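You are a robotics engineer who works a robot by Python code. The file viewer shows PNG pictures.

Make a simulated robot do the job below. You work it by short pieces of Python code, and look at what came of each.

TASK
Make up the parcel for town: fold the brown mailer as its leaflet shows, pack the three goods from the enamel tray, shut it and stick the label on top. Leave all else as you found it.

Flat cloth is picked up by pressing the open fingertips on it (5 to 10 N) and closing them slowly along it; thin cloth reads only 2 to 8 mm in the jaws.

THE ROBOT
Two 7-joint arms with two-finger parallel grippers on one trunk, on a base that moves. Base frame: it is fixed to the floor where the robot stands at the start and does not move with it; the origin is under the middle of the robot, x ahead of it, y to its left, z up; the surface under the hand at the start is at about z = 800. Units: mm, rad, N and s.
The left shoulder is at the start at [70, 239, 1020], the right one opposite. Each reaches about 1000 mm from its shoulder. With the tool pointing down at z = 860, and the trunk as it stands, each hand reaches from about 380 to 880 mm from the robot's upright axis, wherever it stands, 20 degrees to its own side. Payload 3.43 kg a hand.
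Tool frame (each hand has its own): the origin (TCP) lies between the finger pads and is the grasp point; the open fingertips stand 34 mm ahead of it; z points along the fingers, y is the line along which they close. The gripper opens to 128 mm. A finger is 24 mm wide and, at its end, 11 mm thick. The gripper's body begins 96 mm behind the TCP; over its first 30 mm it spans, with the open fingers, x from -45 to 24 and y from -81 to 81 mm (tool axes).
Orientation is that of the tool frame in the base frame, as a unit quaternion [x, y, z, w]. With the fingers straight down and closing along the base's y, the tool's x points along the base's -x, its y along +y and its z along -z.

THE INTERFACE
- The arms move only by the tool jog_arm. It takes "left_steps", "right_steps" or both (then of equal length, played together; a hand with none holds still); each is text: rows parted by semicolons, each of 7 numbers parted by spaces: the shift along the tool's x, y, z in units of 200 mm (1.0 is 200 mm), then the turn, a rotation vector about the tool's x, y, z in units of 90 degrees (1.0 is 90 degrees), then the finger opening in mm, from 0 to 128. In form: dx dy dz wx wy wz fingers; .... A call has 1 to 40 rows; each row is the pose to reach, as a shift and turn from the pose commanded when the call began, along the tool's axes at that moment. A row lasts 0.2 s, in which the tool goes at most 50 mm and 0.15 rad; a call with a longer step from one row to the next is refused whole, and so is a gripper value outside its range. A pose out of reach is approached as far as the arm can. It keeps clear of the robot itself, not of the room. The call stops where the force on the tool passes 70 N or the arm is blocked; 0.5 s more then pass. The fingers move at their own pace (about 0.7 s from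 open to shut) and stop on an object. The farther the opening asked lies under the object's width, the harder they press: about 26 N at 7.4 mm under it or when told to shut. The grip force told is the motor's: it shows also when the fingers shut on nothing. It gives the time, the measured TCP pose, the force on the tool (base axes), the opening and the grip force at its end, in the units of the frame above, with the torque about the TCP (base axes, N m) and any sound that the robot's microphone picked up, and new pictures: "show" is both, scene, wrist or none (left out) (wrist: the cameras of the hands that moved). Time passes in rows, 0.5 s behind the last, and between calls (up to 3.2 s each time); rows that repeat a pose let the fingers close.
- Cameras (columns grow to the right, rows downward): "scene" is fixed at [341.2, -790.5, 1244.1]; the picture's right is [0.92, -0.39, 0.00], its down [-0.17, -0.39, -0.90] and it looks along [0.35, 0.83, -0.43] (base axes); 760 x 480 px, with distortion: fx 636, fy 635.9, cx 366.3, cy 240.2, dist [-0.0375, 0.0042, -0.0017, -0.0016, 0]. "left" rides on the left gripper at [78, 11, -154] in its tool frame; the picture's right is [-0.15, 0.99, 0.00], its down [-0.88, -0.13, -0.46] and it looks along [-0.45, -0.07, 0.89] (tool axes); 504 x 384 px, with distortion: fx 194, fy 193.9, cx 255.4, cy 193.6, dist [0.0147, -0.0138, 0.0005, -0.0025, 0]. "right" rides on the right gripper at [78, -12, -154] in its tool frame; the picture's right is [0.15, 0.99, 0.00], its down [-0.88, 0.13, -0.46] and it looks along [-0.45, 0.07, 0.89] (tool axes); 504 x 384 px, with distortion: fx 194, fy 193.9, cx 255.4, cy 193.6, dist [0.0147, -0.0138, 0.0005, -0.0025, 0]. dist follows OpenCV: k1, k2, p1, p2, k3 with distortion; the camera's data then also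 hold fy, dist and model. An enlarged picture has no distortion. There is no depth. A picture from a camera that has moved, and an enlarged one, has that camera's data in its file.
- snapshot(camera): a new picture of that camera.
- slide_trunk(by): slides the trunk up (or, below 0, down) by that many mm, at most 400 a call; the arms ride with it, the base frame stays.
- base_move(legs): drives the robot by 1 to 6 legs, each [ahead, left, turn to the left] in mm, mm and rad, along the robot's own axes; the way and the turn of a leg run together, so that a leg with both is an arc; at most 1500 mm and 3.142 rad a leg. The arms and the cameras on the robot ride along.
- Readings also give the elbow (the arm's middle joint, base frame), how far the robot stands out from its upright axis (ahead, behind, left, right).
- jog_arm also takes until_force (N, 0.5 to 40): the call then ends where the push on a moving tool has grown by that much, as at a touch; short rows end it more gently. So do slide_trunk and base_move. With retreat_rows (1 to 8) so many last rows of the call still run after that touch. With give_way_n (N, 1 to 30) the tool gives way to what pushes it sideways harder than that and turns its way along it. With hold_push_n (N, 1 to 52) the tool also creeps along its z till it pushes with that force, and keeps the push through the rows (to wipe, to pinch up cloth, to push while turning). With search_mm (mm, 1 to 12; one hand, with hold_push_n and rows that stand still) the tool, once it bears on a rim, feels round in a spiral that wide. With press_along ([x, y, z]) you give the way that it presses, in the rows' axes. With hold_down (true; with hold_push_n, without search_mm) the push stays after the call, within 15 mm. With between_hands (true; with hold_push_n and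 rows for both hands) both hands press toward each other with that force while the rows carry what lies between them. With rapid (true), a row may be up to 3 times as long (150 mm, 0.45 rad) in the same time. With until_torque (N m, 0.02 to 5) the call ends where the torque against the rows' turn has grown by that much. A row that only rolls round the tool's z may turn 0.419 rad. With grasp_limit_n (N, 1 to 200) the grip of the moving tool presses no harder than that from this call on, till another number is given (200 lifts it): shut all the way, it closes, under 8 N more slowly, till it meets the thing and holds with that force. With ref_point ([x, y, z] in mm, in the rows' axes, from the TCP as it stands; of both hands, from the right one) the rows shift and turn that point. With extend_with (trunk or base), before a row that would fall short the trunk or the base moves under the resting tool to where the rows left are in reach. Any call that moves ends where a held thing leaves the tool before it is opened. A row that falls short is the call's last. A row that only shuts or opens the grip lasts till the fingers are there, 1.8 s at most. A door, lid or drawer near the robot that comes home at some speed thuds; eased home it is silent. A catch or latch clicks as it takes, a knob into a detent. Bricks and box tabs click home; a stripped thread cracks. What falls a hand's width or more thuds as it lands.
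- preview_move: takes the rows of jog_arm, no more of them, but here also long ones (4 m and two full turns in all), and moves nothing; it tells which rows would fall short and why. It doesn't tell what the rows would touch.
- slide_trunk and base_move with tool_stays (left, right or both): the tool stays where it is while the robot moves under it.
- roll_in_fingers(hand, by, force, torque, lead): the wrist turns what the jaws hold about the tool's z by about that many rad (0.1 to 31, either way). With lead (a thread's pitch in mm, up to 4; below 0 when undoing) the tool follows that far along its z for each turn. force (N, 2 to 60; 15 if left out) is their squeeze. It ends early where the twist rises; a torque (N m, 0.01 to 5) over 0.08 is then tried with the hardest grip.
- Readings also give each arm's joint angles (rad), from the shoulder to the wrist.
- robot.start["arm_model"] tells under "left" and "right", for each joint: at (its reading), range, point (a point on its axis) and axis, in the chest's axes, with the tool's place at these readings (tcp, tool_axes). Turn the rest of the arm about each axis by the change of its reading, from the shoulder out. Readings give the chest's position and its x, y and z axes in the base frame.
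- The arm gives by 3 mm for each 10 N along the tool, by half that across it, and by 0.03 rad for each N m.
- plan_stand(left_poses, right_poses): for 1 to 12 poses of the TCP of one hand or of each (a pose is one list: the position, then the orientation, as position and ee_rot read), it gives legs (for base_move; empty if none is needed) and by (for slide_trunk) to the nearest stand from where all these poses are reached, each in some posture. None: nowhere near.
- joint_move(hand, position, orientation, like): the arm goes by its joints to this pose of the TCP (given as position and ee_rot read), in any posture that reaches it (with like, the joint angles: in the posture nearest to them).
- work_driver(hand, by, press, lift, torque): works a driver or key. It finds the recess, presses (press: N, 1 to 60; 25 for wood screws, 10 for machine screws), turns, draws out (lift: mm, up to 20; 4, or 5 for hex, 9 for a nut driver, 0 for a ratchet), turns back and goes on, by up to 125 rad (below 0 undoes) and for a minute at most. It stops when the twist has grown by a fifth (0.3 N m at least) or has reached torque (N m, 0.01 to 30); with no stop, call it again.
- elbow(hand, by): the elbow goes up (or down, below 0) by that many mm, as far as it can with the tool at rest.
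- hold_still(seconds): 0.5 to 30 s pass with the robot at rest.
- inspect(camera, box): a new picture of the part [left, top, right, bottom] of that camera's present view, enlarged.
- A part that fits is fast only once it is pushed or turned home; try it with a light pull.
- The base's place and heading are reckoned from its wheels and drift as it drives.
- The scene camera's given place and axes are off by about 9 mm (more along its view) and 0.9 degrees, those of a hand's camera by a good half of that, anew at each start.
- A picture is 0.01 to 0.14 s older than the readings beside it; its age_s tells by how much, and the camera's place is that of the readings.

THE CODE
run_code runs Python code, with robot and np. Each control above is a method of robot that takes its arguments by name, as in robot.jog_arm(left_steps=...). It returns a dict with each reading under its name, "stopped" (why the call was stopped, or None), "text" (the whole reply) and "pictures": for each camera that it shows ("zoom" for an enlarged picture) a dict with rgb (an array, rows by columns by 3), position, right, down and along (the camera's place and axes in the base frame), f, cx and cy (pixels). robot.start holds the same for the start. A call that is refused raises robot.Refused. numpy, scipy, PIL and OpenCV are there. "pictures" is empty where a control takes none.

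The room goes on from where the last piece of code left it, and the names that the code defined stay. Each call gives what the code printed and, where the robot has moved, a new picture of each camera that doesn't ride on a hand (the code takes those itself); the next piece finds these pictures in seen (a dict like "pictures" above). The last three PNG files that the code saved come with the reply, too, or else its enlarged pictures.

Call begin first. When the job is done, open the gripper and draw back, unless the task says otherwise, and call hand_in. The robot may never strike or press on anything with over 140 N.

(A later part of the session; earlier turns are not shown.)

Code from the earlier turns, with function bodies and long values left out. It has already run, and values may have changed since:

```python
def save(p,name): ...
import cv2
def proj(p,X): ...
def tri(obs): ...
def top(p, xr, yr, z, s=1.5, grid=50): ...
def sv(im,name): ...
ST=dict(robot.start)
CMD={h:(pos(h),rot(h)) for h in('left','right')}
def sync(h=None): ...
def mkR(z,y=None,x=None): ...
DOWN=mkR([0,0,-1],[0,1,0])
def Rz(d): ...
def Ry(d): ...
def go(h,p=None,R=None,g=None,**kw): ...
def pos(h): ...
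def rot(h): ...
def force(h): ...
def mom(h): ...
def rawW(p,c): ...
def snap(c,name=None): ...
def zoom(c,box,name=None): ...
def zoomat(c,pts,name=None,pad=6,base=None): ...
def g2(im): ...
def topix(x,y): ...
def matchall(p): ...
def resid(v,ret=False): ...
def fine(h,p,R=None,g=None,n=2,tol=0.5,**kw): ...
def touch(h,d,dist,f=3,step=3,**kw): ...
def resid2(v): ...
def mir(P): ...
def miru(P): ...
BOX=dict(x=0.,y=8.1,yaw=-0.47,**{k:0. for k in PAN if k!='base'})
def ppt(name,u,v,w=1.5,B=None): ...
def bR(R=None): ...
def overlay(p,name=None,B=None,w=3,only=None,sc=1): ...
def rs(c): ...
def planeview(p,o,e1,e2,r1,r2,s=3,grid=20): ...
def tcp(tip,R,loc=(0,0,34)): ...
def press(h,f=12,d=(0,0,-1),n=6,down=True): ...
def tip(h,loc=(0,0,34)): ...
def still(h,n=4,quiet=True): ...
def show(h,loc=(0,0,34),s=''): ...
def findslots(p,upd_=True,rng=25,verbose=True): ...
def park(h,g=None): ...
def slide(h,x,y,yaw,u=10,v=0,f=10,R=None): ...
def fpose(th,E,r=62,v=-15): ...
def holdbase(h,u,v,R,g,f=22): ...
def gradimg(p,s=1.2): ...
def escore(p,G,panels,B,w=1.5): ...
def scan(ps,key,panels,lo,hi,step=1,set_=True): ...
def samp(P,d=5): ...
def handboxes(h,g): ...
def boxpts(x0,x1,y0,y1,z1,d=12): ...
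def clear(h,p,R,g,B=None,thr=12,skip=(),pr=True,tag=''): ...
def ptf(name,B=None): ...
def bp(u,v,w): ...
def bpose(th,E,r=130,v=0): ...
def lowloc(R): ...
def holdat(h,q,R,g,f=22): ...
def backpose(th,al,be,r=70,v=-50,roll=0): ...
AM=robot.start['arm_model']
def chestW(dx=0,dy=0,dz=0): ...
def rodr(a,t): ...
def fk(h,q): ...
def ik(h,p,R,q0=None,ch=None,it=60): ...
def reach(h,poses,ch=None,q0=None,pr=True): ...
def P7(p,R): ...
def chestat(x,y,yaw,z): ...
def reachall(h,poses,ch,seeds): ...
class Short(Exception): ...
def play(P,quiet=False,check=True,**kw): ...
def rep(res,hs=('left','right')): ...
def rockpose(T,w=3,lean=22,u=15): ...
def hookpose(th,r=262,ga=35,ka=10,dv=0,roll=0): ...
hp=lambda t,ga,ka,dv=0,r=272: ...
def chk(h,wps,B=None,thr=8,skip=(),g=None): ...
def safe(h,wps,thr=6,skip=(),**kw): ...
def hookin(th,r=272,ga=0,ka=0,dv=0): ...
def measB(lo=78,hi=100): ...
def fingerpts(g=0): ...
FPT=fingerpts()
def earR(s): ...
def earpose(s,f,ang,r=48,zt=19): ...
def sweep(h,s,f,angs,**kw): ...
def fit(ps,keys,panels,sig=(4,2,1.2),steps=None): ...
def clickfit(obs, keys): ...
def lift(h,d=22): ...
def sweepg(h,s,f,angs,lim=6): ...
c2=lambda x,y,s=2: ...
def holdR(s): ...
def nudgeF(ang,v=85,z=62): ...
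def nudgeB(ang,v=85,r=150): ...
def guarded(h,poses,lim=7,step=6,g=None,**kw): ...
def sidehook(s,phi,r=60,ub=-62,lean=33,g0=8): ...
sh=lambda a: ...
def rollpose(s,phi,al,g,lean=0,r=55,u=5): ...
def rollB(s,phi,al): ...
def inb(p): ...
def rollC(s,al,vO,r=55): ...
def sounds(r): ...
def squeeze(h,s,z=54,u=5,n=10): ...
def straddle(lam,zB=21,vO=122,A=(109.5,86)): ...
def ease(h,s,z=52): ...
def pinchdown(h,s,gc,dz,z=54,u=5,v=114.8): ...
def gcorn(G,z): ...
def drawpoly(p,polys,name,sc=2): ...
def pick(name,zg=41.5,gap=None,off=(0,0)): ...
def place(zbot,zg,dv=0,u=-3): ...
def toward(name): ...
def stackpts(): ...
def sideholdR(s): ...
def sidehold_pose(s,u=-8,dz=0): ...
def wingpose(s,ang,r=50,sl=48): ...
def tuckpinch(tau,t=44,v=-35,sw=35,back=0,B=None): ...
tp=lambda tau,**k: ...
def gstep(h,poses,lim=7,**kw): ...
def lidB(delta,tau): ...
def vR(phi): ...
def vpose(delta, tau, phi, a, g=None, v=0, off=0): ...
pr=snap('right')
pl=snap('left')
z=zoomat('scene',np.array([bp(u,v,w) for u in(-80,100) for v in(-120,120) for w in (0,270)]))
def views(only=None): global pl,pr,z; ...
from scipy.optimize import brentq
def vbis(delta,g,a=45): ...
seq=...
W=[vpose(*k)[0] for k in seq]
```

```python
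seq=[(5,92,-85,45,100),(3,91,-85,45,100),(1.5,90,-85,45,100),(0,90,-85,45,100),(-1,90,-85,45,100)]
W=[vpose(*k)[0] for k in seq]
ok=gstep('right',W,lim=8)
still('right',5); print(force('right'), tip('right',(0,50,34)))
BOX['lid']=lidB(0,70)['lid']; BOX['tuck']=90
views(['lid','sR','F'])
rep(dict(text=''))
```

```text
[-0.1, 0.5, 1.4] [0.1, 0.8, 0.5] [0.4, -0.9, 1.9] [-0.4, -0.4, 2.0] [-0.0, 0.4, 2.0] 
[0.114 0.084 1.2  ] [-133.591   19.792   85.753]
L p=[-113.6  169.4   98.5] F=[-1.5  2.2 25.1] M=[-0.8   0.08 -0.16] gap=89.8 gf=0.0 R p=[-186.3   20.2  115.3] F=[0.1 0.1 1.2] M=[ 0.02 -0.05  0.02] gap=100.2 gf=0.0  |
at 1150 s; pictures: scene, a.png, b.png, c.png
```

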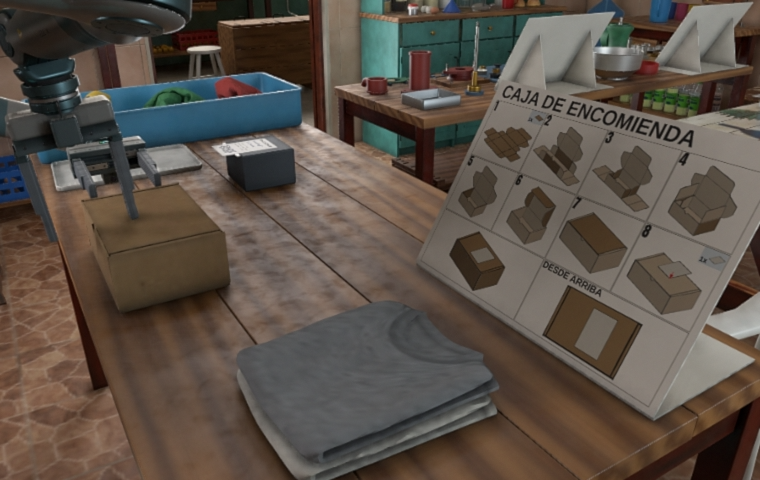

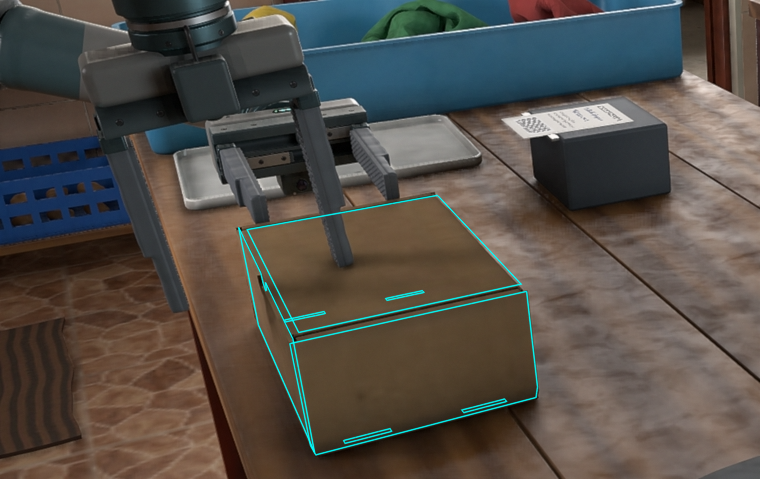

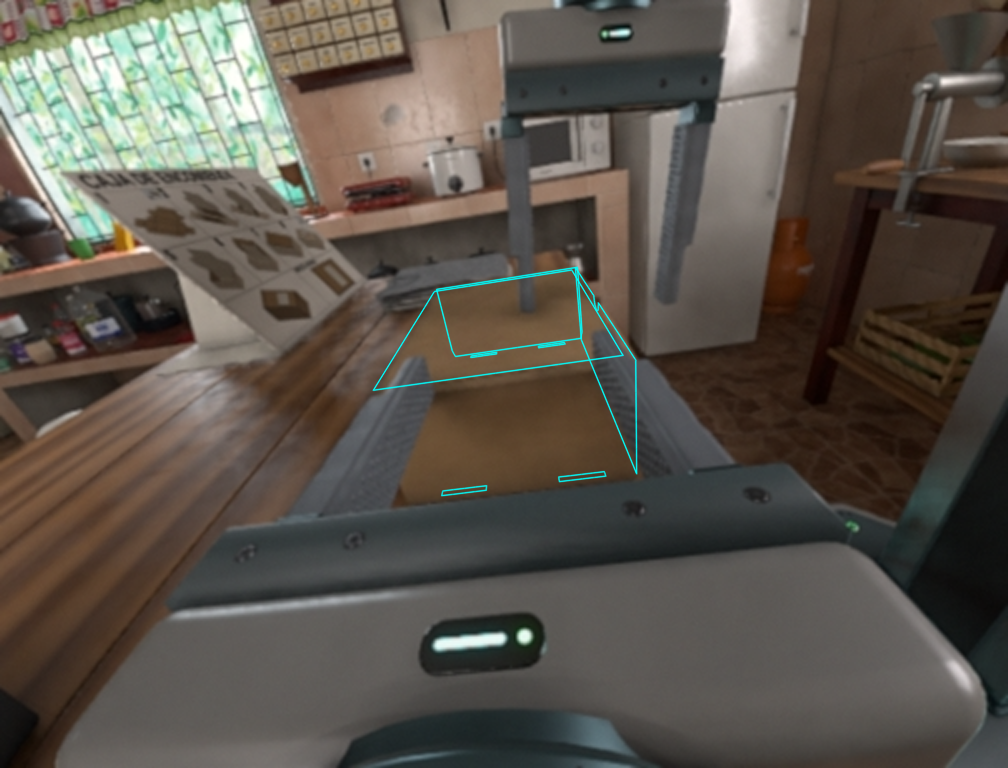

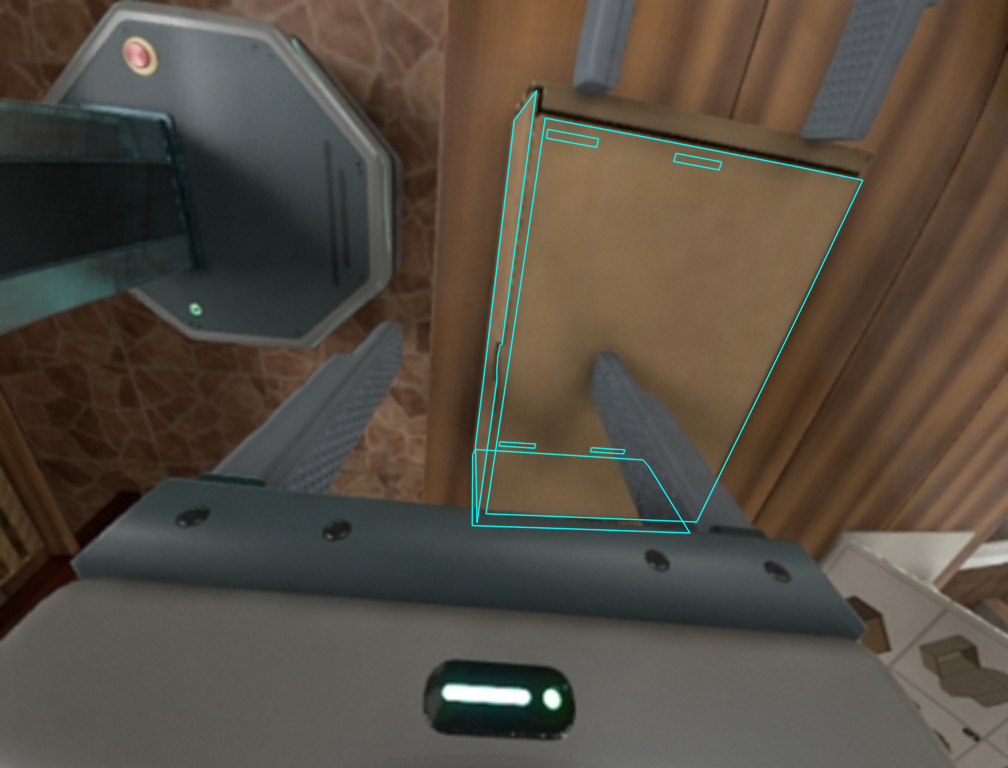

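```python
sync('right'); p0=CMD['right'][0].copy(); R_=CMD['right'][1]
for dz in (1.5,3,4.5):
    r=go('right',p0+[0,0,-dz],R_,step=1.5,hold=3,until_force=5,quiet=True)
    print(dz,np.round(tip('right',(0,50,34)),1),np.round(force('right'),1),r['stopped'],sounds(r))
    if r['stopped'] or force('right')[2]>4: break
for dz in (0,3,8,20,45):
    r=go('right',p0+[0,0,dz],R_,step=5,hold=3,quiet=True)
    print(dz,np.round(tip('right',(0,50,34)),1),np.round(force('right'),1),r['stopped'],sounds(r))
views(['lid','sR','F'])
save(z,'b.png')
```

```text
1.5 [-134.6   19.4   84.1] [ 0.8 -0.9  1. ] None []
3 [-135.    20.6   82.5] [0.2 0.9 1.3] None []
4.5 [-134.4   19.7   83. ] [-0.4  0.1  2.7] None []
0 [-135.1   19.9   86. ] [-0.4  0.2 -0.4] None []
3 [-133.7   19.7   89.4] [-0.1 -0.4  0.8] None []
8 [-134.9   20.5   95.5] [-0.1  0.   0.3] None []
20 [-135.7   18.7  104.6] [0.3 0.7 0. ] None []
45 [-134.9   20.2  131.1] [ 0.7 -0.4 -0.7] None []
at 1159 s; pictures: scene, a.png, c.png, b.png
```

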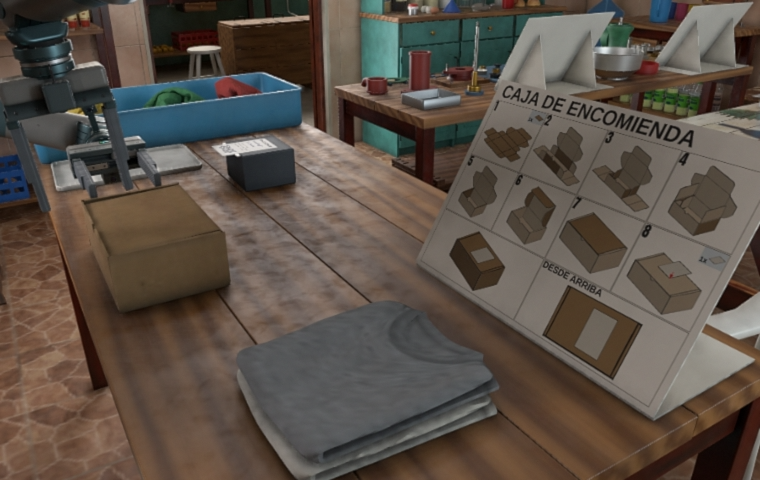

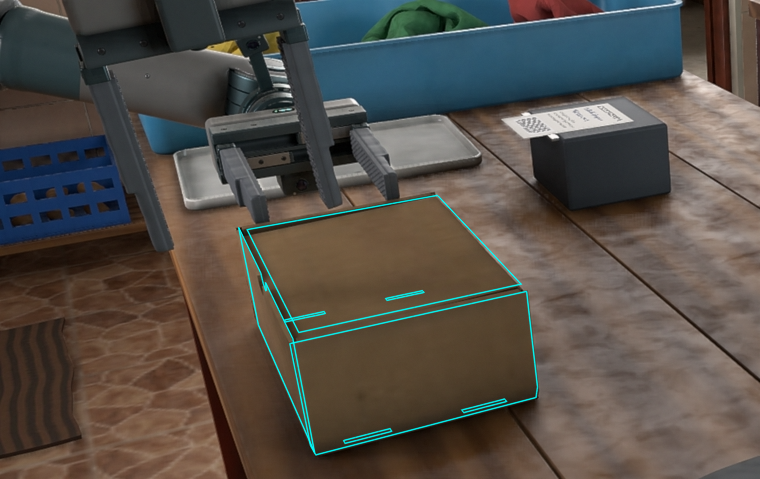

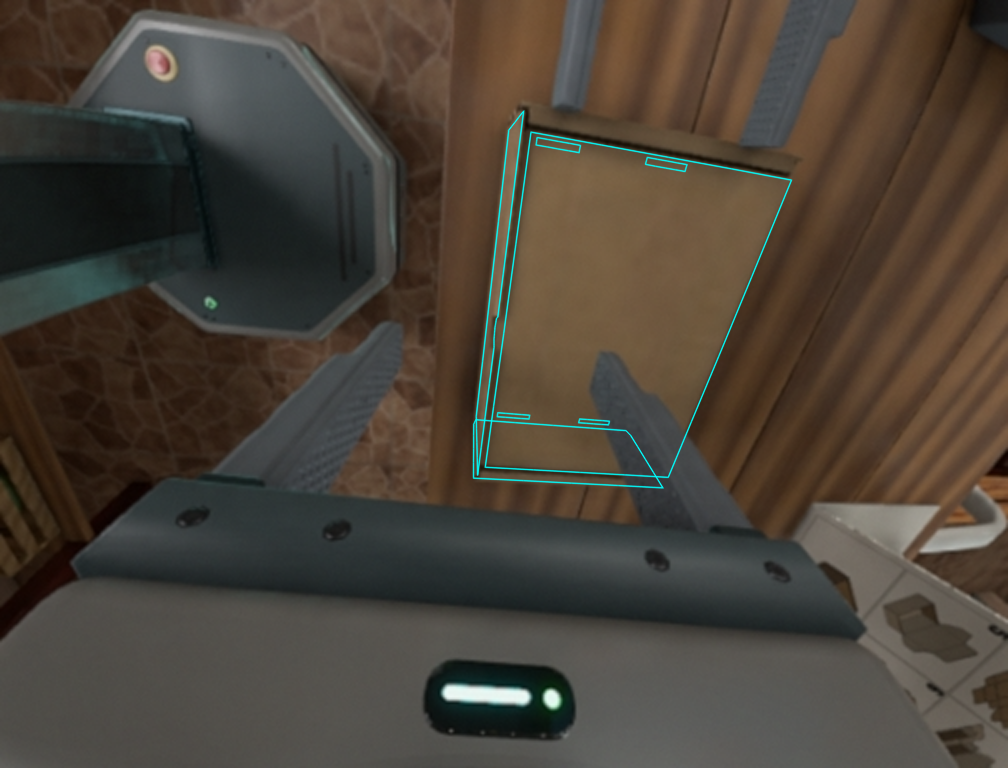

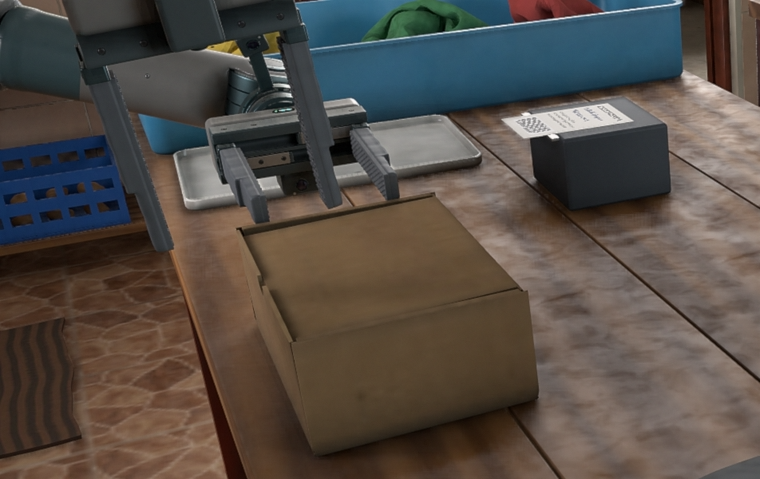

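```python
lift('left',30)
sync()
go('right',pos('right')+[0,-60,110],quiet=True)
rep(dict(text=''))
zl=zoom('scene',[520,250,670,390],'a.png')
z8=zoom('scene',[610,225,740,325],'b.png')
zd=zoom('scene',[200,120,310,200],'c.png')
print(zl['rgb'].shape)
```

```text
L p=[-114.9  166.4  116.6] F=[ 0.2 -1.1 -0.4] M=[ 0.    0.01 -0.04] gap=89.8 gf=0.1 R p=[-186.4  -40.6  269.6] F=[-0.1  0.   0.6] M=[ 0.01 -0.03  0.  ] gap=100.2 gf=0.0  | 
(479, 760, 3)
at 1163 s; pictures: scene, a.png, b.png, c.png
```

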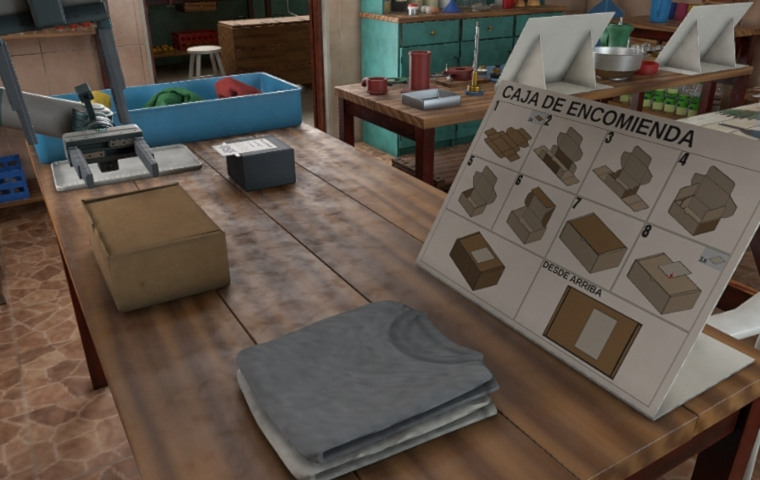

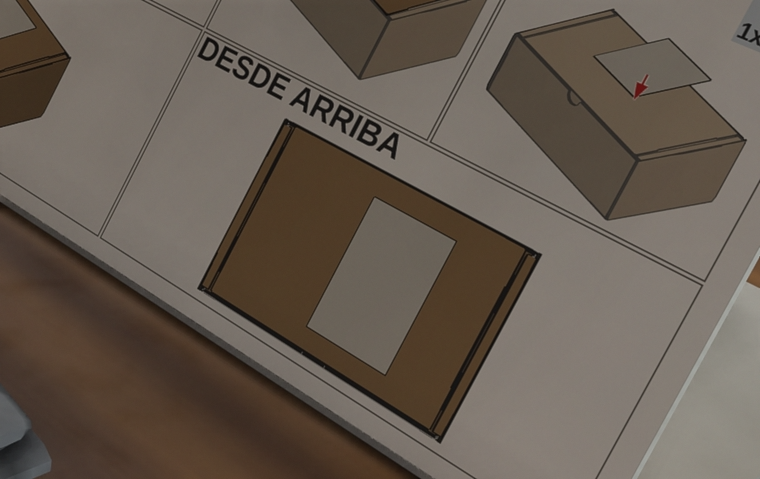

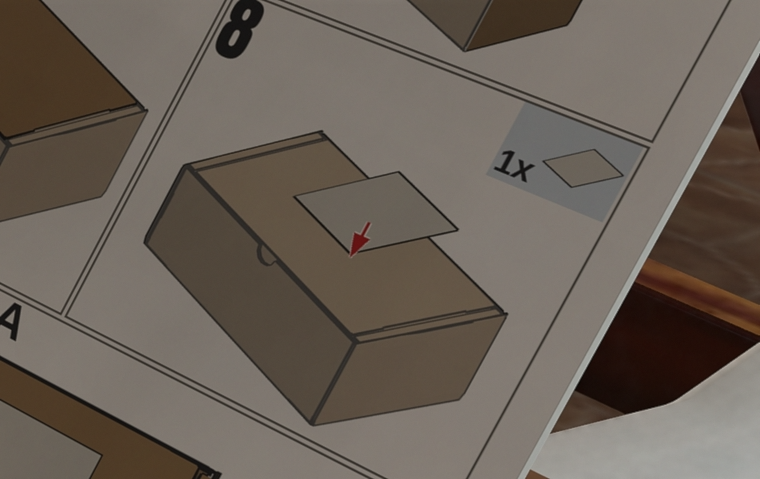

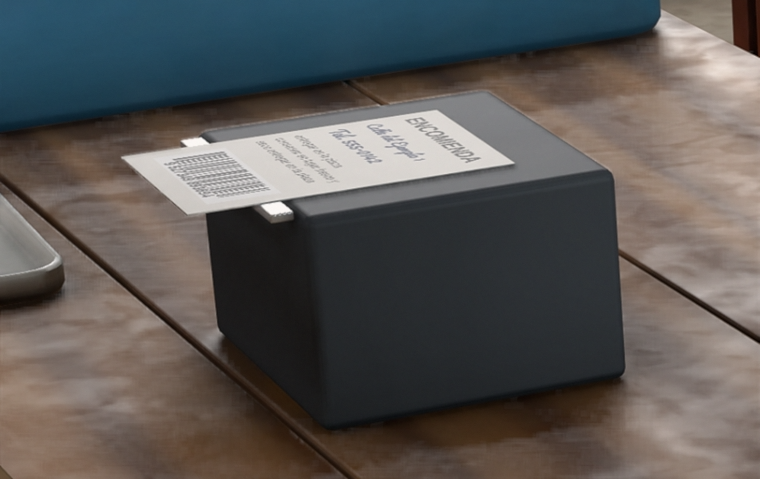

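```python
src=np.float32([[286,120],[541,255],[440,442],[198,289]]); dst=np.float32([[120.5,77.5],[-120.5,77.5],[-120.5,-77.5],[120.5,-77.5]])
Hm=cv2.getPerspectiveTransform(src,dst)
L=cv2.perspectiveTransform(np.float32([[[374,196],[456,241],[386,375],[306,326]]]),Hm)[0]
print('label (v,u)',np.round(L,1),'centre',L.mean(0))
# look at the label with the left camera from above
sync('left')
Rl=DOWN
wl=[(pos('left')+[0,25,110],None,None),(np.array([60,290,270.]),DOWN,60)]
reach('left',wl[1:])
safe('left',wl,thr=8)
rep(dict(text=''))
pl=snap('left','a.png')
zL=zoomat('left',np.array([[x,y,85] for x in (50,260) for y in (230,370)]),'b.png')
sv(top(zL,(40,260),(220,380),83,s=4,grid=20),'c.png')
```

```text
label (v,u) [[ 19.4  57.5]
 [-57.6  57.1]
 [-58.8 -56.4]
 [ 18.9 -56.7]] centre [-19.516   0.374]
err 0.0 q [ 1.61  0.7  -1.67  1.42  1.61 -1.51  0.72] minmargin 0.5 j 6 elbow [-213.  488.  526.]
chk left 27 {}
L p=[ 60.5 290.5 270.7] F=[1.3 0.  1. ] M=[ 0.    0.   -0.02] gap=60.1 gf=0.0 R p=[-187.1  -41.   269.2] F=[0.  0.2 0.6] M=[-0.03 -0.01  0.  ] gap=100.2 gf=0.0  |
at 1167 s; pictures: scene, a.png, b.png, c.png
```

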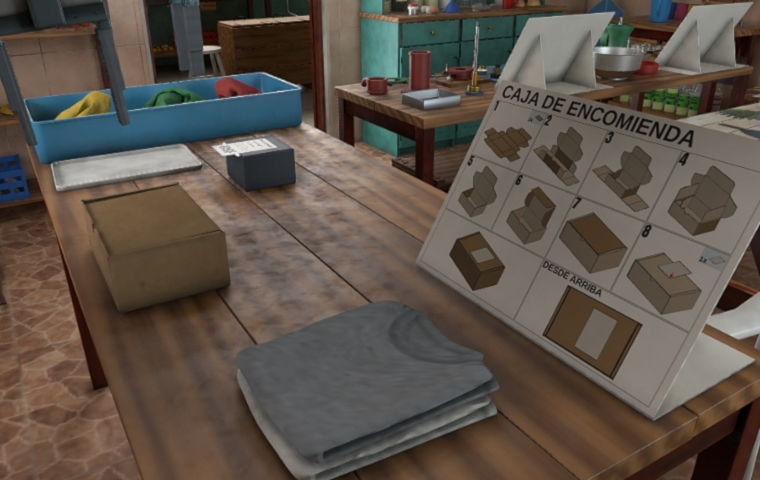

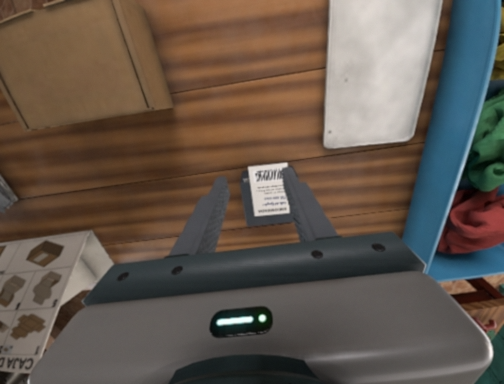

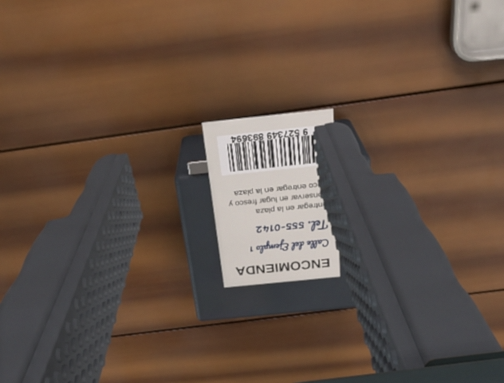

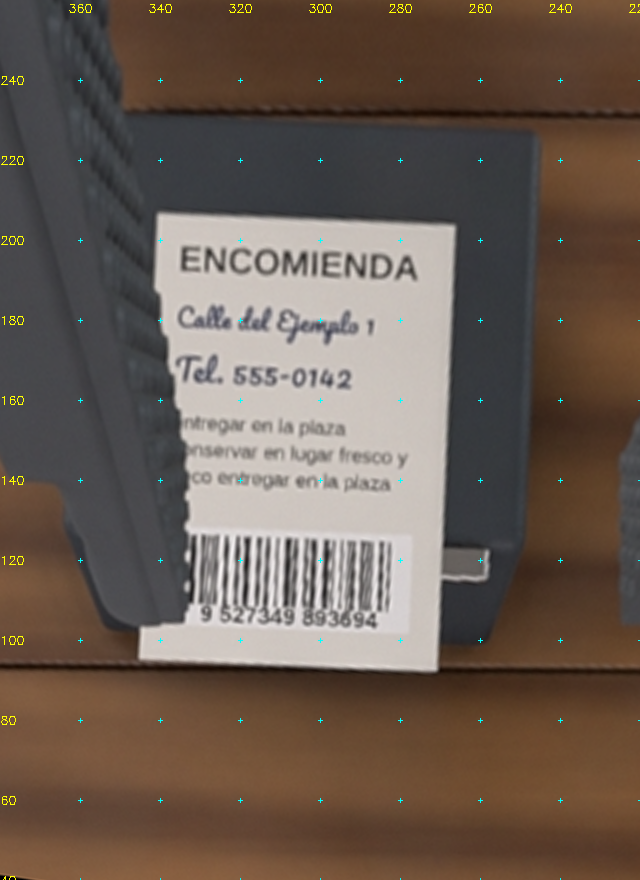

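```python
go('left',np.array([120,305,235.]),DOWN,110,quiet=True,hold=3)
zL2=zoomat('left',np.array([[x,y,85] for x in (80,220) for y in (255,355)]),'a.png')
zd2=zoom('scene',[205,128,287,168],'b.png')
for nm,(a,b) in dict(FL=((122,156),(95,345)),FR=((187,214),(92,271)),BR=((514,163),(204,266)),BL=((437,111),(207,341))).items():
    uv=proj(zL,[b[0],b[1],83])[0]
    print(nm,tri([(zd,a),(zL,uv)]) if tri.__code__.co_argcount==1 else tri(zd,a,zL,uv))
```

```text
FL (array([ 97.155, 345.886,  75.689]), [0.2480621037484594, 0.2480621037484499])
FR (array([ 93.985, 270.384,  75.554]), [0.39535716499221446, 0.3953571649921849])
BR (array([207.466, 265.434,  76.061]), [0.8299602570067306, 0.8299602570067592])
BL (array([211.151, 341.889,  75.285]), [0.7218536947916208, 0.7218536947916607])
at 1169 s; pictures: scene, a.png, b.png
```

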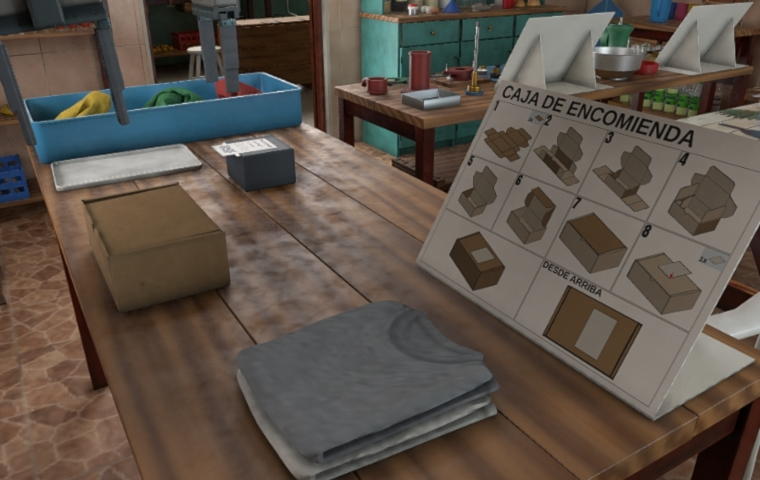

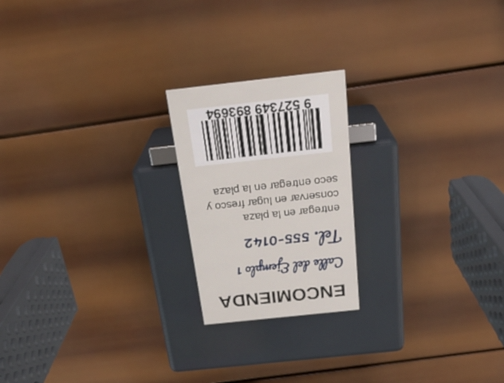

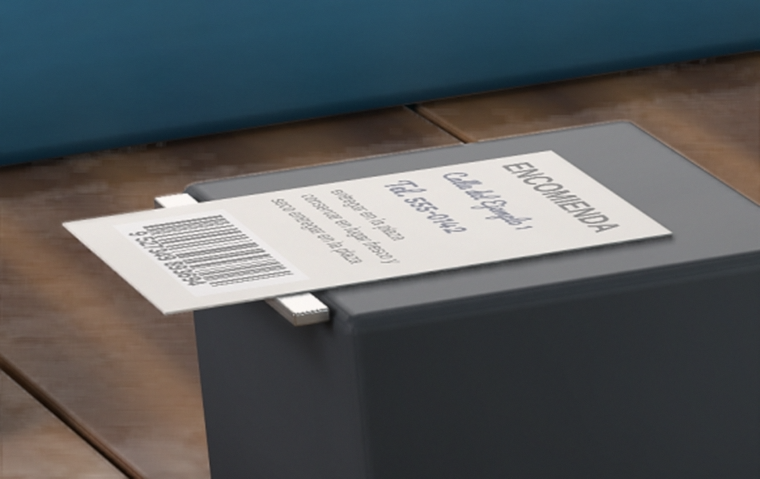

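```python
C={}
for nm,(a,b) in dict(FL=((62,223),(345,69)),FR=((163,314),(166,89)),BR=((672,233),(204,324)),BL=((553,151),(360,309)),barFR=((296,316),(149,149)),barBR=((329,310),(151,165)),barFL=((155,198),(375,123))).items():
    C[nm],e=tri([(zd2,a),(zL2,b)]); print(nm,np.round(C[nm],1),np.round(e,2))
cF=(C['FL']+C['FR'])/2; cB=(C['BL']+C['BR'])/2
ax=(cB-cF); print('len',np.linalg.norm(ax),'width',np.linalg.norm(C['FL']-C['FR']),np.linalg.norm(C['BL']-C['BR']),'yaw',np.degrees(np.arctan2(ax[1],ax[0])),cF,cB)
ax/=np.linalg.norm(ax)
print('overhang',(C['barFR']-cF)@ax,(C['barFL']-cF)@ax)
print(FPT if 'FPT' in globals() else '')
print(ST['chest position'] if 'chest position' in ST else [k for k in ST])
```

```text
FL [ 97.5 347.8  74.9] [0.33 0.33]
FR [ 94.1 271.8  74.5] [0.32 0.32]
BR [208.  266.8  75.1] [0.26 0.26]
BL [211.7 343.2  74.8] [0.13 0.13]
barFR [118.6 258.8  73.4] [0.37 0.37]
barBR [125.8 258.2  73.7] [0.4 0.4]
barFL [122.3 358.3  74.1] [0.28 0.28]
len 114.17496299363802 width 76.01530387494145 76.47189551261025 yaw -2.381896886819235 [ 95.78  309.781  74.706] [209.856 305.036  74.955]
overhang 24.940306337368316 24.48545609476382
[[-12.  -11.   34. ]
 [-12.   11.   34. ]
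 [ 12.  -11.   34. ]
 [ 12.   11.   34. ]
 [-12.  -11.   31. ]
 [-12.   11.   31. ]
 [ 12.  -11.   31. ]
 [ 12.   11.   31. ]
 [-12.  -11.   28. ]
 [-12.   11.   28. ]
 [ 12.  -11.   28. ]
 [ 12.   11.   28. ]
 [-12.  -11.   25. ]
 [-12.   11.   25. ]
 [ 12.  -11.   25. ]
 [ 12.   11.   25. ]
 [-12.  -11.   22. ]
 [-12.   11.   22. ]
 [ 12.  -11.   22. ]
 [ 12.   11.   22. ]
 [-12.  -11.   19. ]
 [-12.   11.   19. ]
 [ 12.  -11.   19. ]
 [ 12.   11.   19. ]
 [-12.  -11.   16. ]
 [-12.   11.   16. ]
 [ 12.  -11.   16. ]
 [ 12.   11.   16. ]
 [-12.  -11.   13. ]
 [-12.   11.   13. ]
 [ 12.  -11.   13. ]
 [ 12.   11.   13. ]
 [-12.  -11.   10. ]
 [-12.   11.   10. ]
 [ 12.  -11.   10. ]
 [ 12.   11.   10. ]
 [-12.  -11.    7. ]
 [-12.   11.    7. ]
 [ 12.  -11.    7. ]
 [ 12.   11.    7. ]
 [-12.  -11.    4. ]
 [-12.   11.    4. ]
 [ 12.  -11.    4. ]
 [ 12.   11.    4. ]
 [-12.  -11.    1. ]
 [-12.   11.    1. ]
 [ 12.  -11.    1. ]
 [ 12.   11.    1. ]
 [-12.  -11.   -2. ]
 [-12.   11.   -2. ]
 [ 12.  -11.   -2. ]
 [ 12.   11.   -2. ]
 [-12.  -11.   -5. ]
 [-12.   11.   -5. ]
 [ 12.  -11.   -5. ]
 [ 12.   11.   -5. ]
 [-12.  -16.5  -8. ]
 [-12.   16.5  -8. ]
 [ 12.  -16.5  -8. ]
 [ 12.   16.5  -8. ]
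 [-12.  -16.5 -11. ]
 [-12.   16.5 -11. ]
 [ 12.  -16.5 -11. ]
 [ 12.   16.5 -11. ]
 [-12.  -16.5 -14. ]
 [-12.   16.5 -14. ]
 [ 12.  -16.5 -14. ]
 [ 12.   16.5 -14. ]
 [-12.  -16.5 -17. ]
 [-12.   16.5 -17. ]
 [ 12.  -16.5 -17. ]
 [ 12.   16.5 -17. ]
 [-12.  -16.5 -20. ]
 [-12.   16.5 -20. ]
 [ 12.  -16.5 -20. ]
 [ 12.   16.5 -20. ]
 [-12.  -16.5 -23. ]
 [-12.   16.5 -23. ]
 [ 12.  -16.5 -23. ]
 [ 12.   16.5 -23. ]
 [-12.  -16.5 -26. ]
 [-12.   16.5 -26. ]
 [ 12.  -16.5 -26. ]
 [ 12.   16.5 -26. ]
 [-12.  -16.5 -29. ]
 [-12.   16.5 -29. ]
 [ 12.  -16.5 -29. ]
 [ 12.   16.5 -29. ]
 [-12.  -16.5 -32. ]
 [-12.   16.5 -32. ]
 [ 12.  -16.5 -32. ]
 [ 12.   16.5 -32. ]
 [-12.  -16.5 -35. ]
 [-12.   16.5 -35. ]
 [ 12.  -16.5 -35. ]
 [ 12.   16.5 -35. ]
 [-12.  -16.5 -38. ]
 [-12.   16.5 -38. ]
 [ 12.  -16.5 -38. ]
 [ 12.   16.5 -38. ]
 [-12.  -16.5 -41. ]
 [-12.   16.5 -41. ]
 [ 12.  -16.5 -41. ]
 [ 12.   16.5 -41. ]
 [-12.  -16.5 -44. ]
 [-12.   16.5 -44. ]
 [ 12.  -16.5 -44. ]
 [ 12.   16.5 -44. ]
 [-12.  -16.5 -47. ]
 [-12.   16.5 -47. ]
 [ 12.  -16.5 -47. ]
 [ 12.   16.5 -47. ]
 [-12.  -16.5 -50. ]
 [-12.   16.5 -50. ]
 [ 12.  -16.5 -50. ]
 [ 12.   16.5 -50. ]
 [-12.  -16.5 -53. ]
 [-12.   16.5 -53. ]
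 [ 12.  -16.5 -53. ]
 [ 12.   16.5 -53. ]
 [-12.  -16.5 -56. ]
 [-12.   16.5 -56. ]
 [ 12.  -16.5 -56. ]
 [ 12.   16.5 -56. ]
 [-12.  -16.5 -59. ]
 [-12.   16.5 -59. ]
 [ 12.  -16.5 -59. ]
 [ 12.   16.5 -59. ]
 [-12.  -16.5 -62. ]
 [-12.   16.5 -62. ]
 [ 12.  -16.5 -62. ]
 [ 12.   16.5 -62. ]
 [-12.  -16.5 -65. ]
 [-12.   16.5 -65. ]
 [ 12.  -16.5 -65. ]
 [ 12.   16.5 -65. ]
 [-12.  -16.5 -68. ]
 [-12.   16.5 -68. ]
 [ 12.  -16.5 -68. ]
 [ 12.   16.5 -68. ]
 [-12.  -16.5 -71. ]
 [-12.   16.5 -71. ]
 [ 12.  -16.5 -71. ]
 [ 12.   16.5 -71. ]
 [-12.  -16.5 -74. ]
 [-12.   16.5 -74. ]
 [ 12.  -16.5 -74. ]
 [ 12.   16.5 -74. ]
 [-12.  -16.5 -77. ]
 [-12.   16.5 -77. ]
 [ 12.  -16.5 -77. ]
 [ 12.   16.5 -77. ]
 [-12.  -16.5 -80. ]
 [-12.   16.5 -80. ]
 [ 12.  -16.5 -80. ]
 [ 12.   16.5 -80. ]
 [-12.  -16.5 -83. ]
 [-12.   16.5 -83. ]
 [ 12.  -16.5 -83. ]
 [ 12.   16.5 -83. ]
 [-12.  -16.5 -86. ]
 [-12.   16.5 -86. ]
 [ 12.  -16.5 -86. ]
 [ 12.   16.5 -86. ]
 [-12.  -16.5 -89. ]
 [-12.   16.5 -89. ]
 [ 12.  -16.5 -89. ]
 [ 12.   16.5 -89. ]
 [-12.  -16.5 -92. ]
 [-12.   16.5 -92. ]
 [ 12.  -16.5 -92. ]
 [ 12.   16.5 -92. ]
 [-12.  -16.5 -95. ]
 [-12.   16.5 -95. ]
 [ 12.  -16.5 -95. ]
 [ 12.   16.5 -95. ]]
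[-142.5, 44.4, 1313.6]
at 1169 s; pictures: none, as the robot has not moved
```

```python
LAB=dict(cF=np.array([95.8,309.8,74.7]),yaw=-2.4)
def labR(yaw,pitch=0,s=1): return Rz(yaw)*Ry(pitch)*mkR([1,0,0],x=[0,s,0])
GD=18
for s in (1,-1):
    Rg=labR(LAB['yaw'],0,s); tg=LAB['cF']+Rz(LAB['yaw']).apply([GD,0,0]); pg=tcp(tg,Rg)
    Rp=labR(BOX['yaw'],7.5,s); pp=tcp(bp(-57+GD,-19.5,99),Rp)
    print('s',s,np.round(pg),np.round(pp))
    W=[(pg+[-50,0,150],labR(LAB['yaw'],45,s)),(pg+[-50,0,80],Rg),(pg+[-50,0,0],Rg),(pg,Rg),(pg+[-30,0,80],Rg),((pg+pp)/2+[0,0,80],Rp),(pp+[0,0,60],Rp),(pp,Rp),(pp+[-40,0,5],Rp)]
    reach('left',W)
print(AM['left']['range'])
```

```text
s 1 [ 80. 310.  75.] [-182.    1.  103.]
err 0.0 q [ 1.19  1.04 -1.44  2.08  0.58 -1.12 -0.37] minmargin 0.43 j 4 elbow [-332.  591.  427.]
err 0.0 q [ 0.55  0.93 -1.25  1.87 -0.96 -0.96  0.39] minmargin 0.64 j 4 elbow [-405.  563.  280.]
err 0.0 q [ 0.45  0.82 -1.21  1.65 -1.16 -0.91  0.56] minmargin 0.86 j 4 elbow [-415.  532.  236.]
err 0.0 q [ 0.5   0.76 -1.17  1.52 -1.16 -0.81  0.58] minmargin 1.0 j 4 elbow [-389.  510.  229.]
err 0.0 q [ 0.48  0.88 -1.1   1.82 -0.95 -0.86  0.34] minmargin 0.69 j 4 elbow [-410.  550.  260.]
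err 0.0 q [ 0.34  0.62 -1.08  2.16 -0.78 -1.22 -0.21] minmargin 0.35 j 4 elbow [-425.  465.  176.]
err 0.0 q [-0.    0.2  -1.1   2.17 -1.17 -1.24 -0.49] minmargin 0.34 j 4 elbow [-549.  296.   88.]
err 0.0 q [-0.06  0.21 -1.07  2.01 -1.26 -1.14 -0.32] minmargin 0.5 j 4 elbow [-571.  300.   89.]
err 0.0 q [-0.15  0.21 -1.09  2.06 -1.34 -1.14 -0.33] minmargin 0.45 j 4 elbow [-609.  301.   92.]
s -1 [ 80. 310.  75.] [-182.    1.  103.]
err 0.0 q [ 0.53  0.74 -0.47  2.08  0.51 -1.45  2.22] minmargin 0.43 j 4 elbow [-370.  515.  246.]
err 0.0 q [-0.02  0.27 -0.04  1.87 -0.04 -0.27  1.88] minmargin 0.64 j 4 elbow [-538.  353.  101.]
err 0.0 q [-0.04  0.21 -0.02  1.65  0.08 -0.04  1.7 ] minmargin 0.62 j 2 elbow [-543.  329.   94.]
err 0.0 q [ 0.09  0.21 -0.05  1.52  0.18 -0.02  1.61] minmargin 0.61 j 2 elbow [-493.  328.   99.]
err 0.0 q [ 0.02  0.21  0.02  1.82  0.22 -0.27  1.57] minmargin 0.61 j 2 elbow [-519.  327.   96.]
err 0.0 q [-0.15 -0.02 -0.23  2.16 -0.4  -0.6   1.89] minmargin 0.35 j 4 elbow [-597.  225.   86.]
err 0.0 q [-0.36 -0.08 -0.71  2.17 -1.2  -0.73  2.4 ] minmargin 0.32 j 2 elbow [-687.  186.  106.]
err 0.0 q [-0.39 -0.08 -0.64  2.01 -1.38 -0.61  2.65] minmargin 0.32 j 2 elbow [-700.  186.  111.]
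err 0.0 q [-0.43 -0.   -0.75  2.06 -1.45 -0.71  2.72] minmargin 0.28 j 7 elbow [-718.  216.  114.]
[[-1.15192, 2.96706], [-0.40143, 2.56563], [-2.56563, 2.56563], [0.03491, 2.51327], [-2.86234, 2.86234], [-2.00713, 2.00713], [-3.00197, 3.00197]]
at 1169 s; pictures: none, as the robot has not moved
```

```python
Rg=labR(LAB['yaw'],0,1); tg=LAB['cF']+Rz(LAB['yaw']).apply([GD,0,0]); pg=tcp(tg,Rg); axl=Rz(LAB['yaw']).apply([1,0,0])
sync('left')
wl=[(pg-axl*40+[0,0,165],labR(LAB['yaw'],55,1),30),(pg-axl*50+[0,0,90],Rg,24),(pg-axl*50+[0,0,35],Rg,24)]
safe('left',wl,thr=8)
rep(dict(text=''))
pts=pos('left')+rot('left').apply([[x,y,z] for x in(-45,25) for y in(-80,80) for z in(-150,34)])
zs=zoomat('scene',pts)
im=np.ascontiguousarray(np.asarray(zs['rgb']).astype(np.uint8)).copy()
for zz in(-96,-147):
    X=pos('left')+rot('left').apply([[-45,-67,zz],[-45,67,zz],[25,67,zz],[25,-67,zz]])
    cv2.polylines(im,[np.round(proj(zs,X)).astype(np.int32)],True,(0,255,255),1,cv2.LINE_AA)
sv(im,'a.png'); pl=snap('left','b.png')
```

```text
chk left 31 {}
L p=[ 30.  314.4 110.8] F=[-0.2  0.5  0.6] M=[-0.02  0.02 -0.03] gap=23.8 gf=0.1 R p=[-187.6  -41.4  269.1] F=[0.7 0.2 0.2] M=[ 0.01 -0.02 -0.02] gap=100.2 gf=0.1  |
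at 1175 s; pictures: scene, a.png, b.png
```

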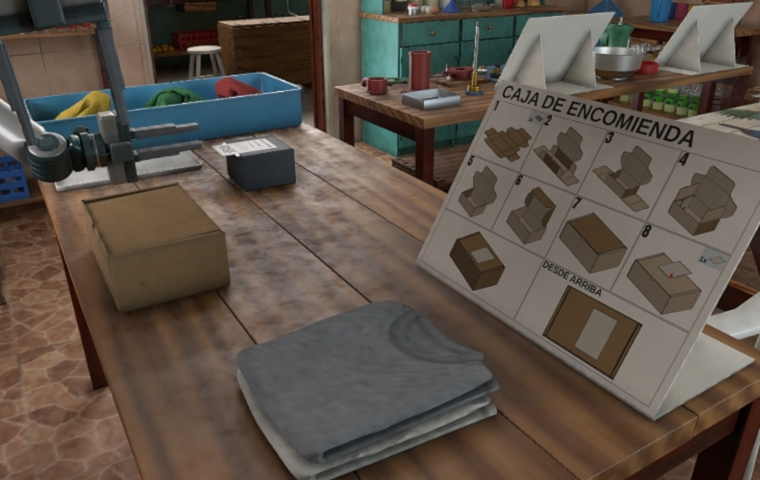

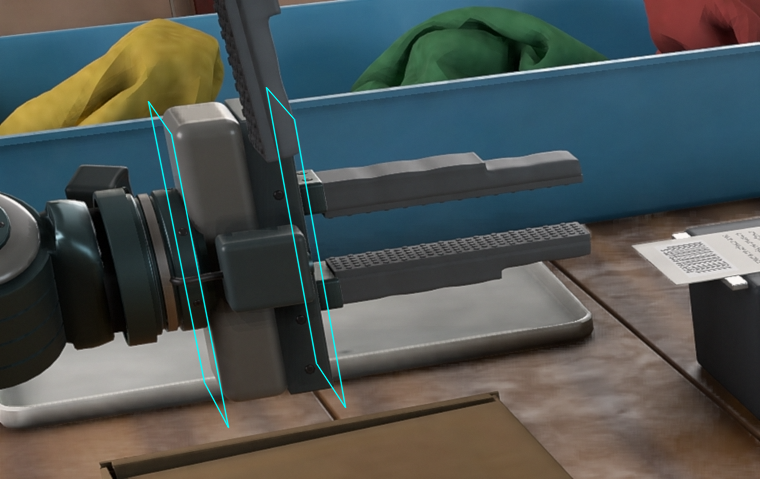

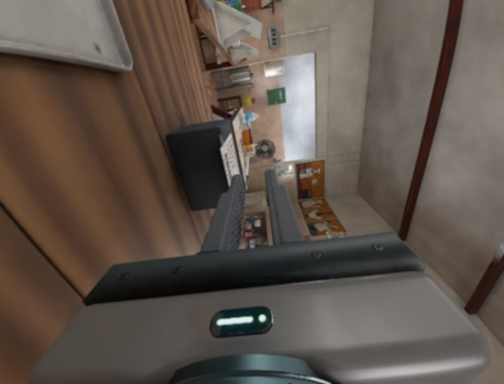

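```python
r=go('left',pg-axl*50,Rg,24,step=6,until_force=5,hold=2)
fine('left',pg-axl*24,Rg,24)
rep(dict(text=''))
pts=np.array([C[k] for k in('FL','FR','BR','BL')]+[tip('left',(0,25,34)),tip('left',(0,-25,0))])
zq=zoomat('left',pts,pad=10)
im=np.ascontiguousarray(np.asarray(zq['rgb']).astype(np.uint8)).copy()
for k in('FL','FR','BR','BL'):
    cv2.drawMarker(im,tuple(np.round(proj(zq,C[k])[0]).astype(int)),(0,255,255),cv2.MARKER_CROSS,9,1)
for l in [(12,12,34),(12,-12,34),(-12,12,34),(-12,-12,34)]:
    cv2.drawMarker(im,tuple(np.round(proj(zq,tip('left',l))[0]).astype(int)),(255,255,0),cv2.MARKER_CROSS,9,1)
sv(im,'a.png')
zs=zoomat('scene',pts,'b.png',pad=8)
```

```text
L p=[ 31.9 313.6  77. ] F=[ 0.   0.7 -0.3] M=[-0.03 -0.02 -0.01] gap=23.8 gf=0.0 
L p=[ 55.5 311.1  74.5] F=[-0.5 -0.3  0.1] M=[-0.02 -0.01 -0.01] gap=23.8 gf=0.0 R p=[-187.6  -41.4  269.1] F=[-0.4 -0.5 -0.1] M=[ 0.01 -0.    0.02] gap=100.2 gf=0.0  |
at 1179 s; pictures: scene, a.png, b.png
```

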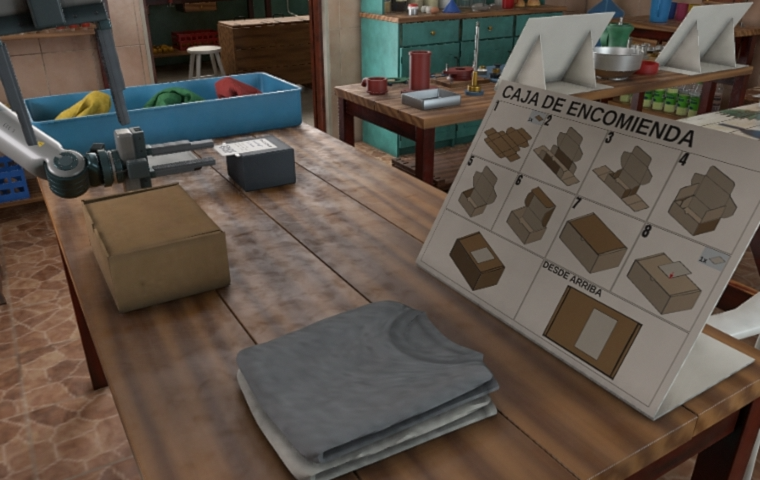

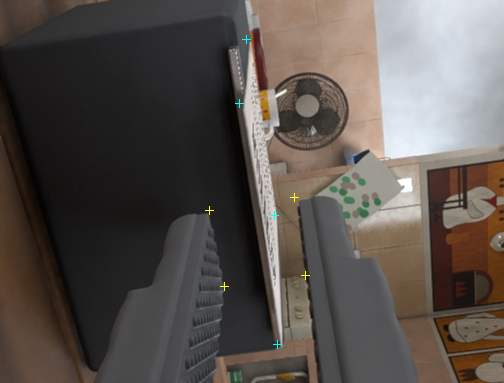

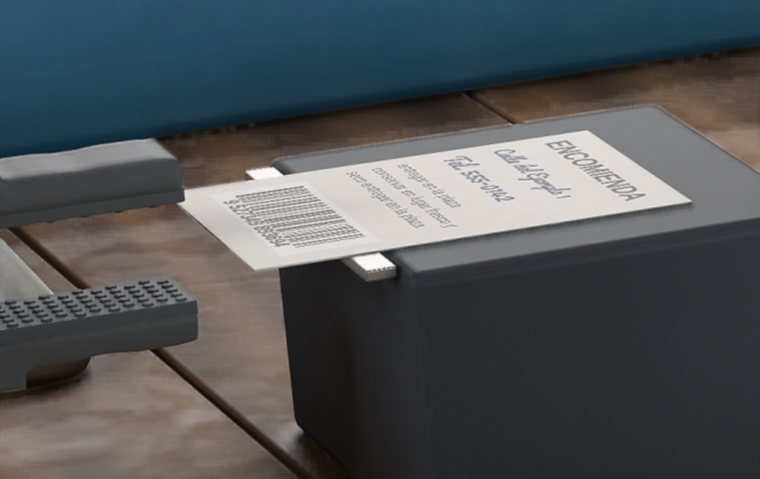

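```python
r=go('left',pg+[0,0,0.6],Rg,24,step=4,until_force=4,hold=2)
fine('left',pg+[0,0,0.6],Rg,24)
print(np.round(tip('left')-tg,1))
go('left',None,None,10,hold=2,quiet=True,grasp_limit_n=20)
go('left',None,None,0,hold=7,grasp_limit_n=20)
zq=zoomat('left',pts,'a.png',pad=10)
zs=zoomat('scene',pts,'b.png',pad=8)
```

```text
L p=[ 78.3 309.9  72.8] F=[-0.6  0.1  0.6] M=[-0.02 -0.04 -0.04] gap=23.8 gf=0.1 
[-0.   1.7  0.6]
L p=[ 79.8 312.2  75.7] F=[-0.3 -0.2 -0.1] M=[-0.   -0.01  0.03] gap=0.1 gf=23.0
at 1186 s; pictures: scene, a.png, b.png
```

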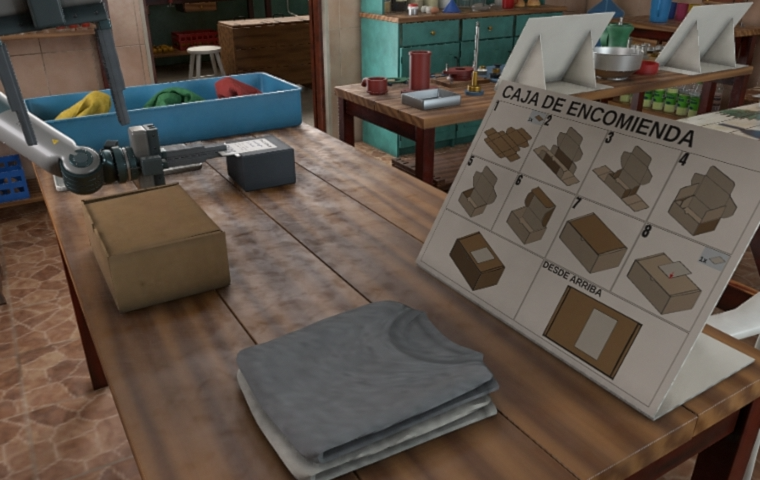

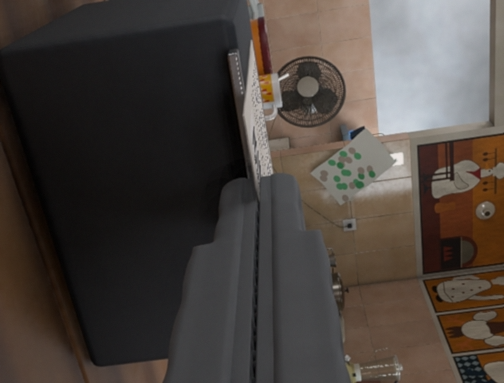

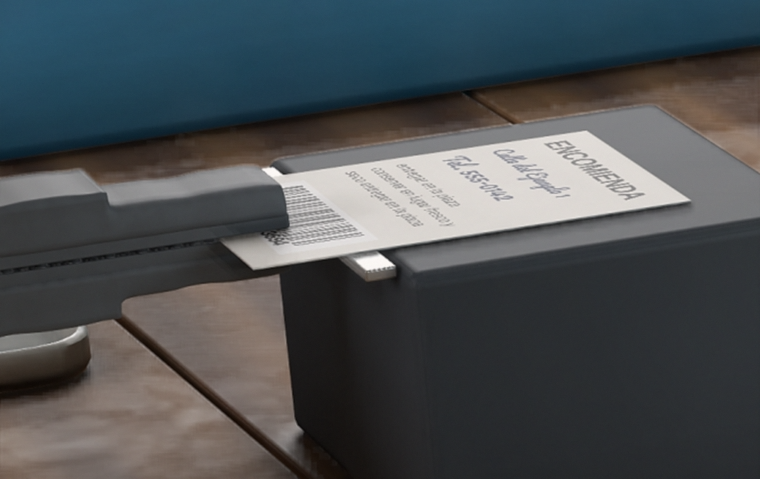

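```python
sync('left')
LT={k:rot('left').inv().apply(C[k]-pos('left')) for k in('FL','FR','BR','BL')}; print({k:np.round(v,1) for k,v in LT.items()})
p0=pos('left').copy(); Rh=rot('left')
for d,up in [(2,0.5),(5,1),(9,2),(15,3)]:
    r=go('left',p0-axl*d+[0,0,up],Rh,step=2,hold=2,until_force=8,quiet=True)
    print(d,np.round(pos('left')-p0,1),np.round(force('left'),1),np.round(mom('left'),2),r['stopped'],sounds(r))
    if r['stopped']: break
zq=zoomat('left',pts,'a.png',pad=10)
zs=zoomat('scene',pts,'b.png',pad=8)
```

```text
{'FL': array([36.3, -0.6, 16.1]), 'FR': array([-39.7,  -1.2,  16.1]), 'BR': array([-39.7,   0. , 130.1]), 'BL': array([ 36.7,  -0.2, 130.5])}
2 [-1.7 -2.2  0.2] [-0.8  0.5  0.1] [0.04 0.02 0.  ] None []
5 [-4.  -0.4  0.5] [ 0.6 -0.5 -0.2] [-0.03 -0.04 -0.01] None []
9 [-8.3  0.6  2. ] [0.5 0.9 1.1] [ 0.01 -0.    0.01] None []
15 [-15.2   0.1   4. ] [-0.  -0.8  0.3] [ 0.03 -0.03  0.01] None []
at 1190 s; pictures: scene, a.png, b.png
```

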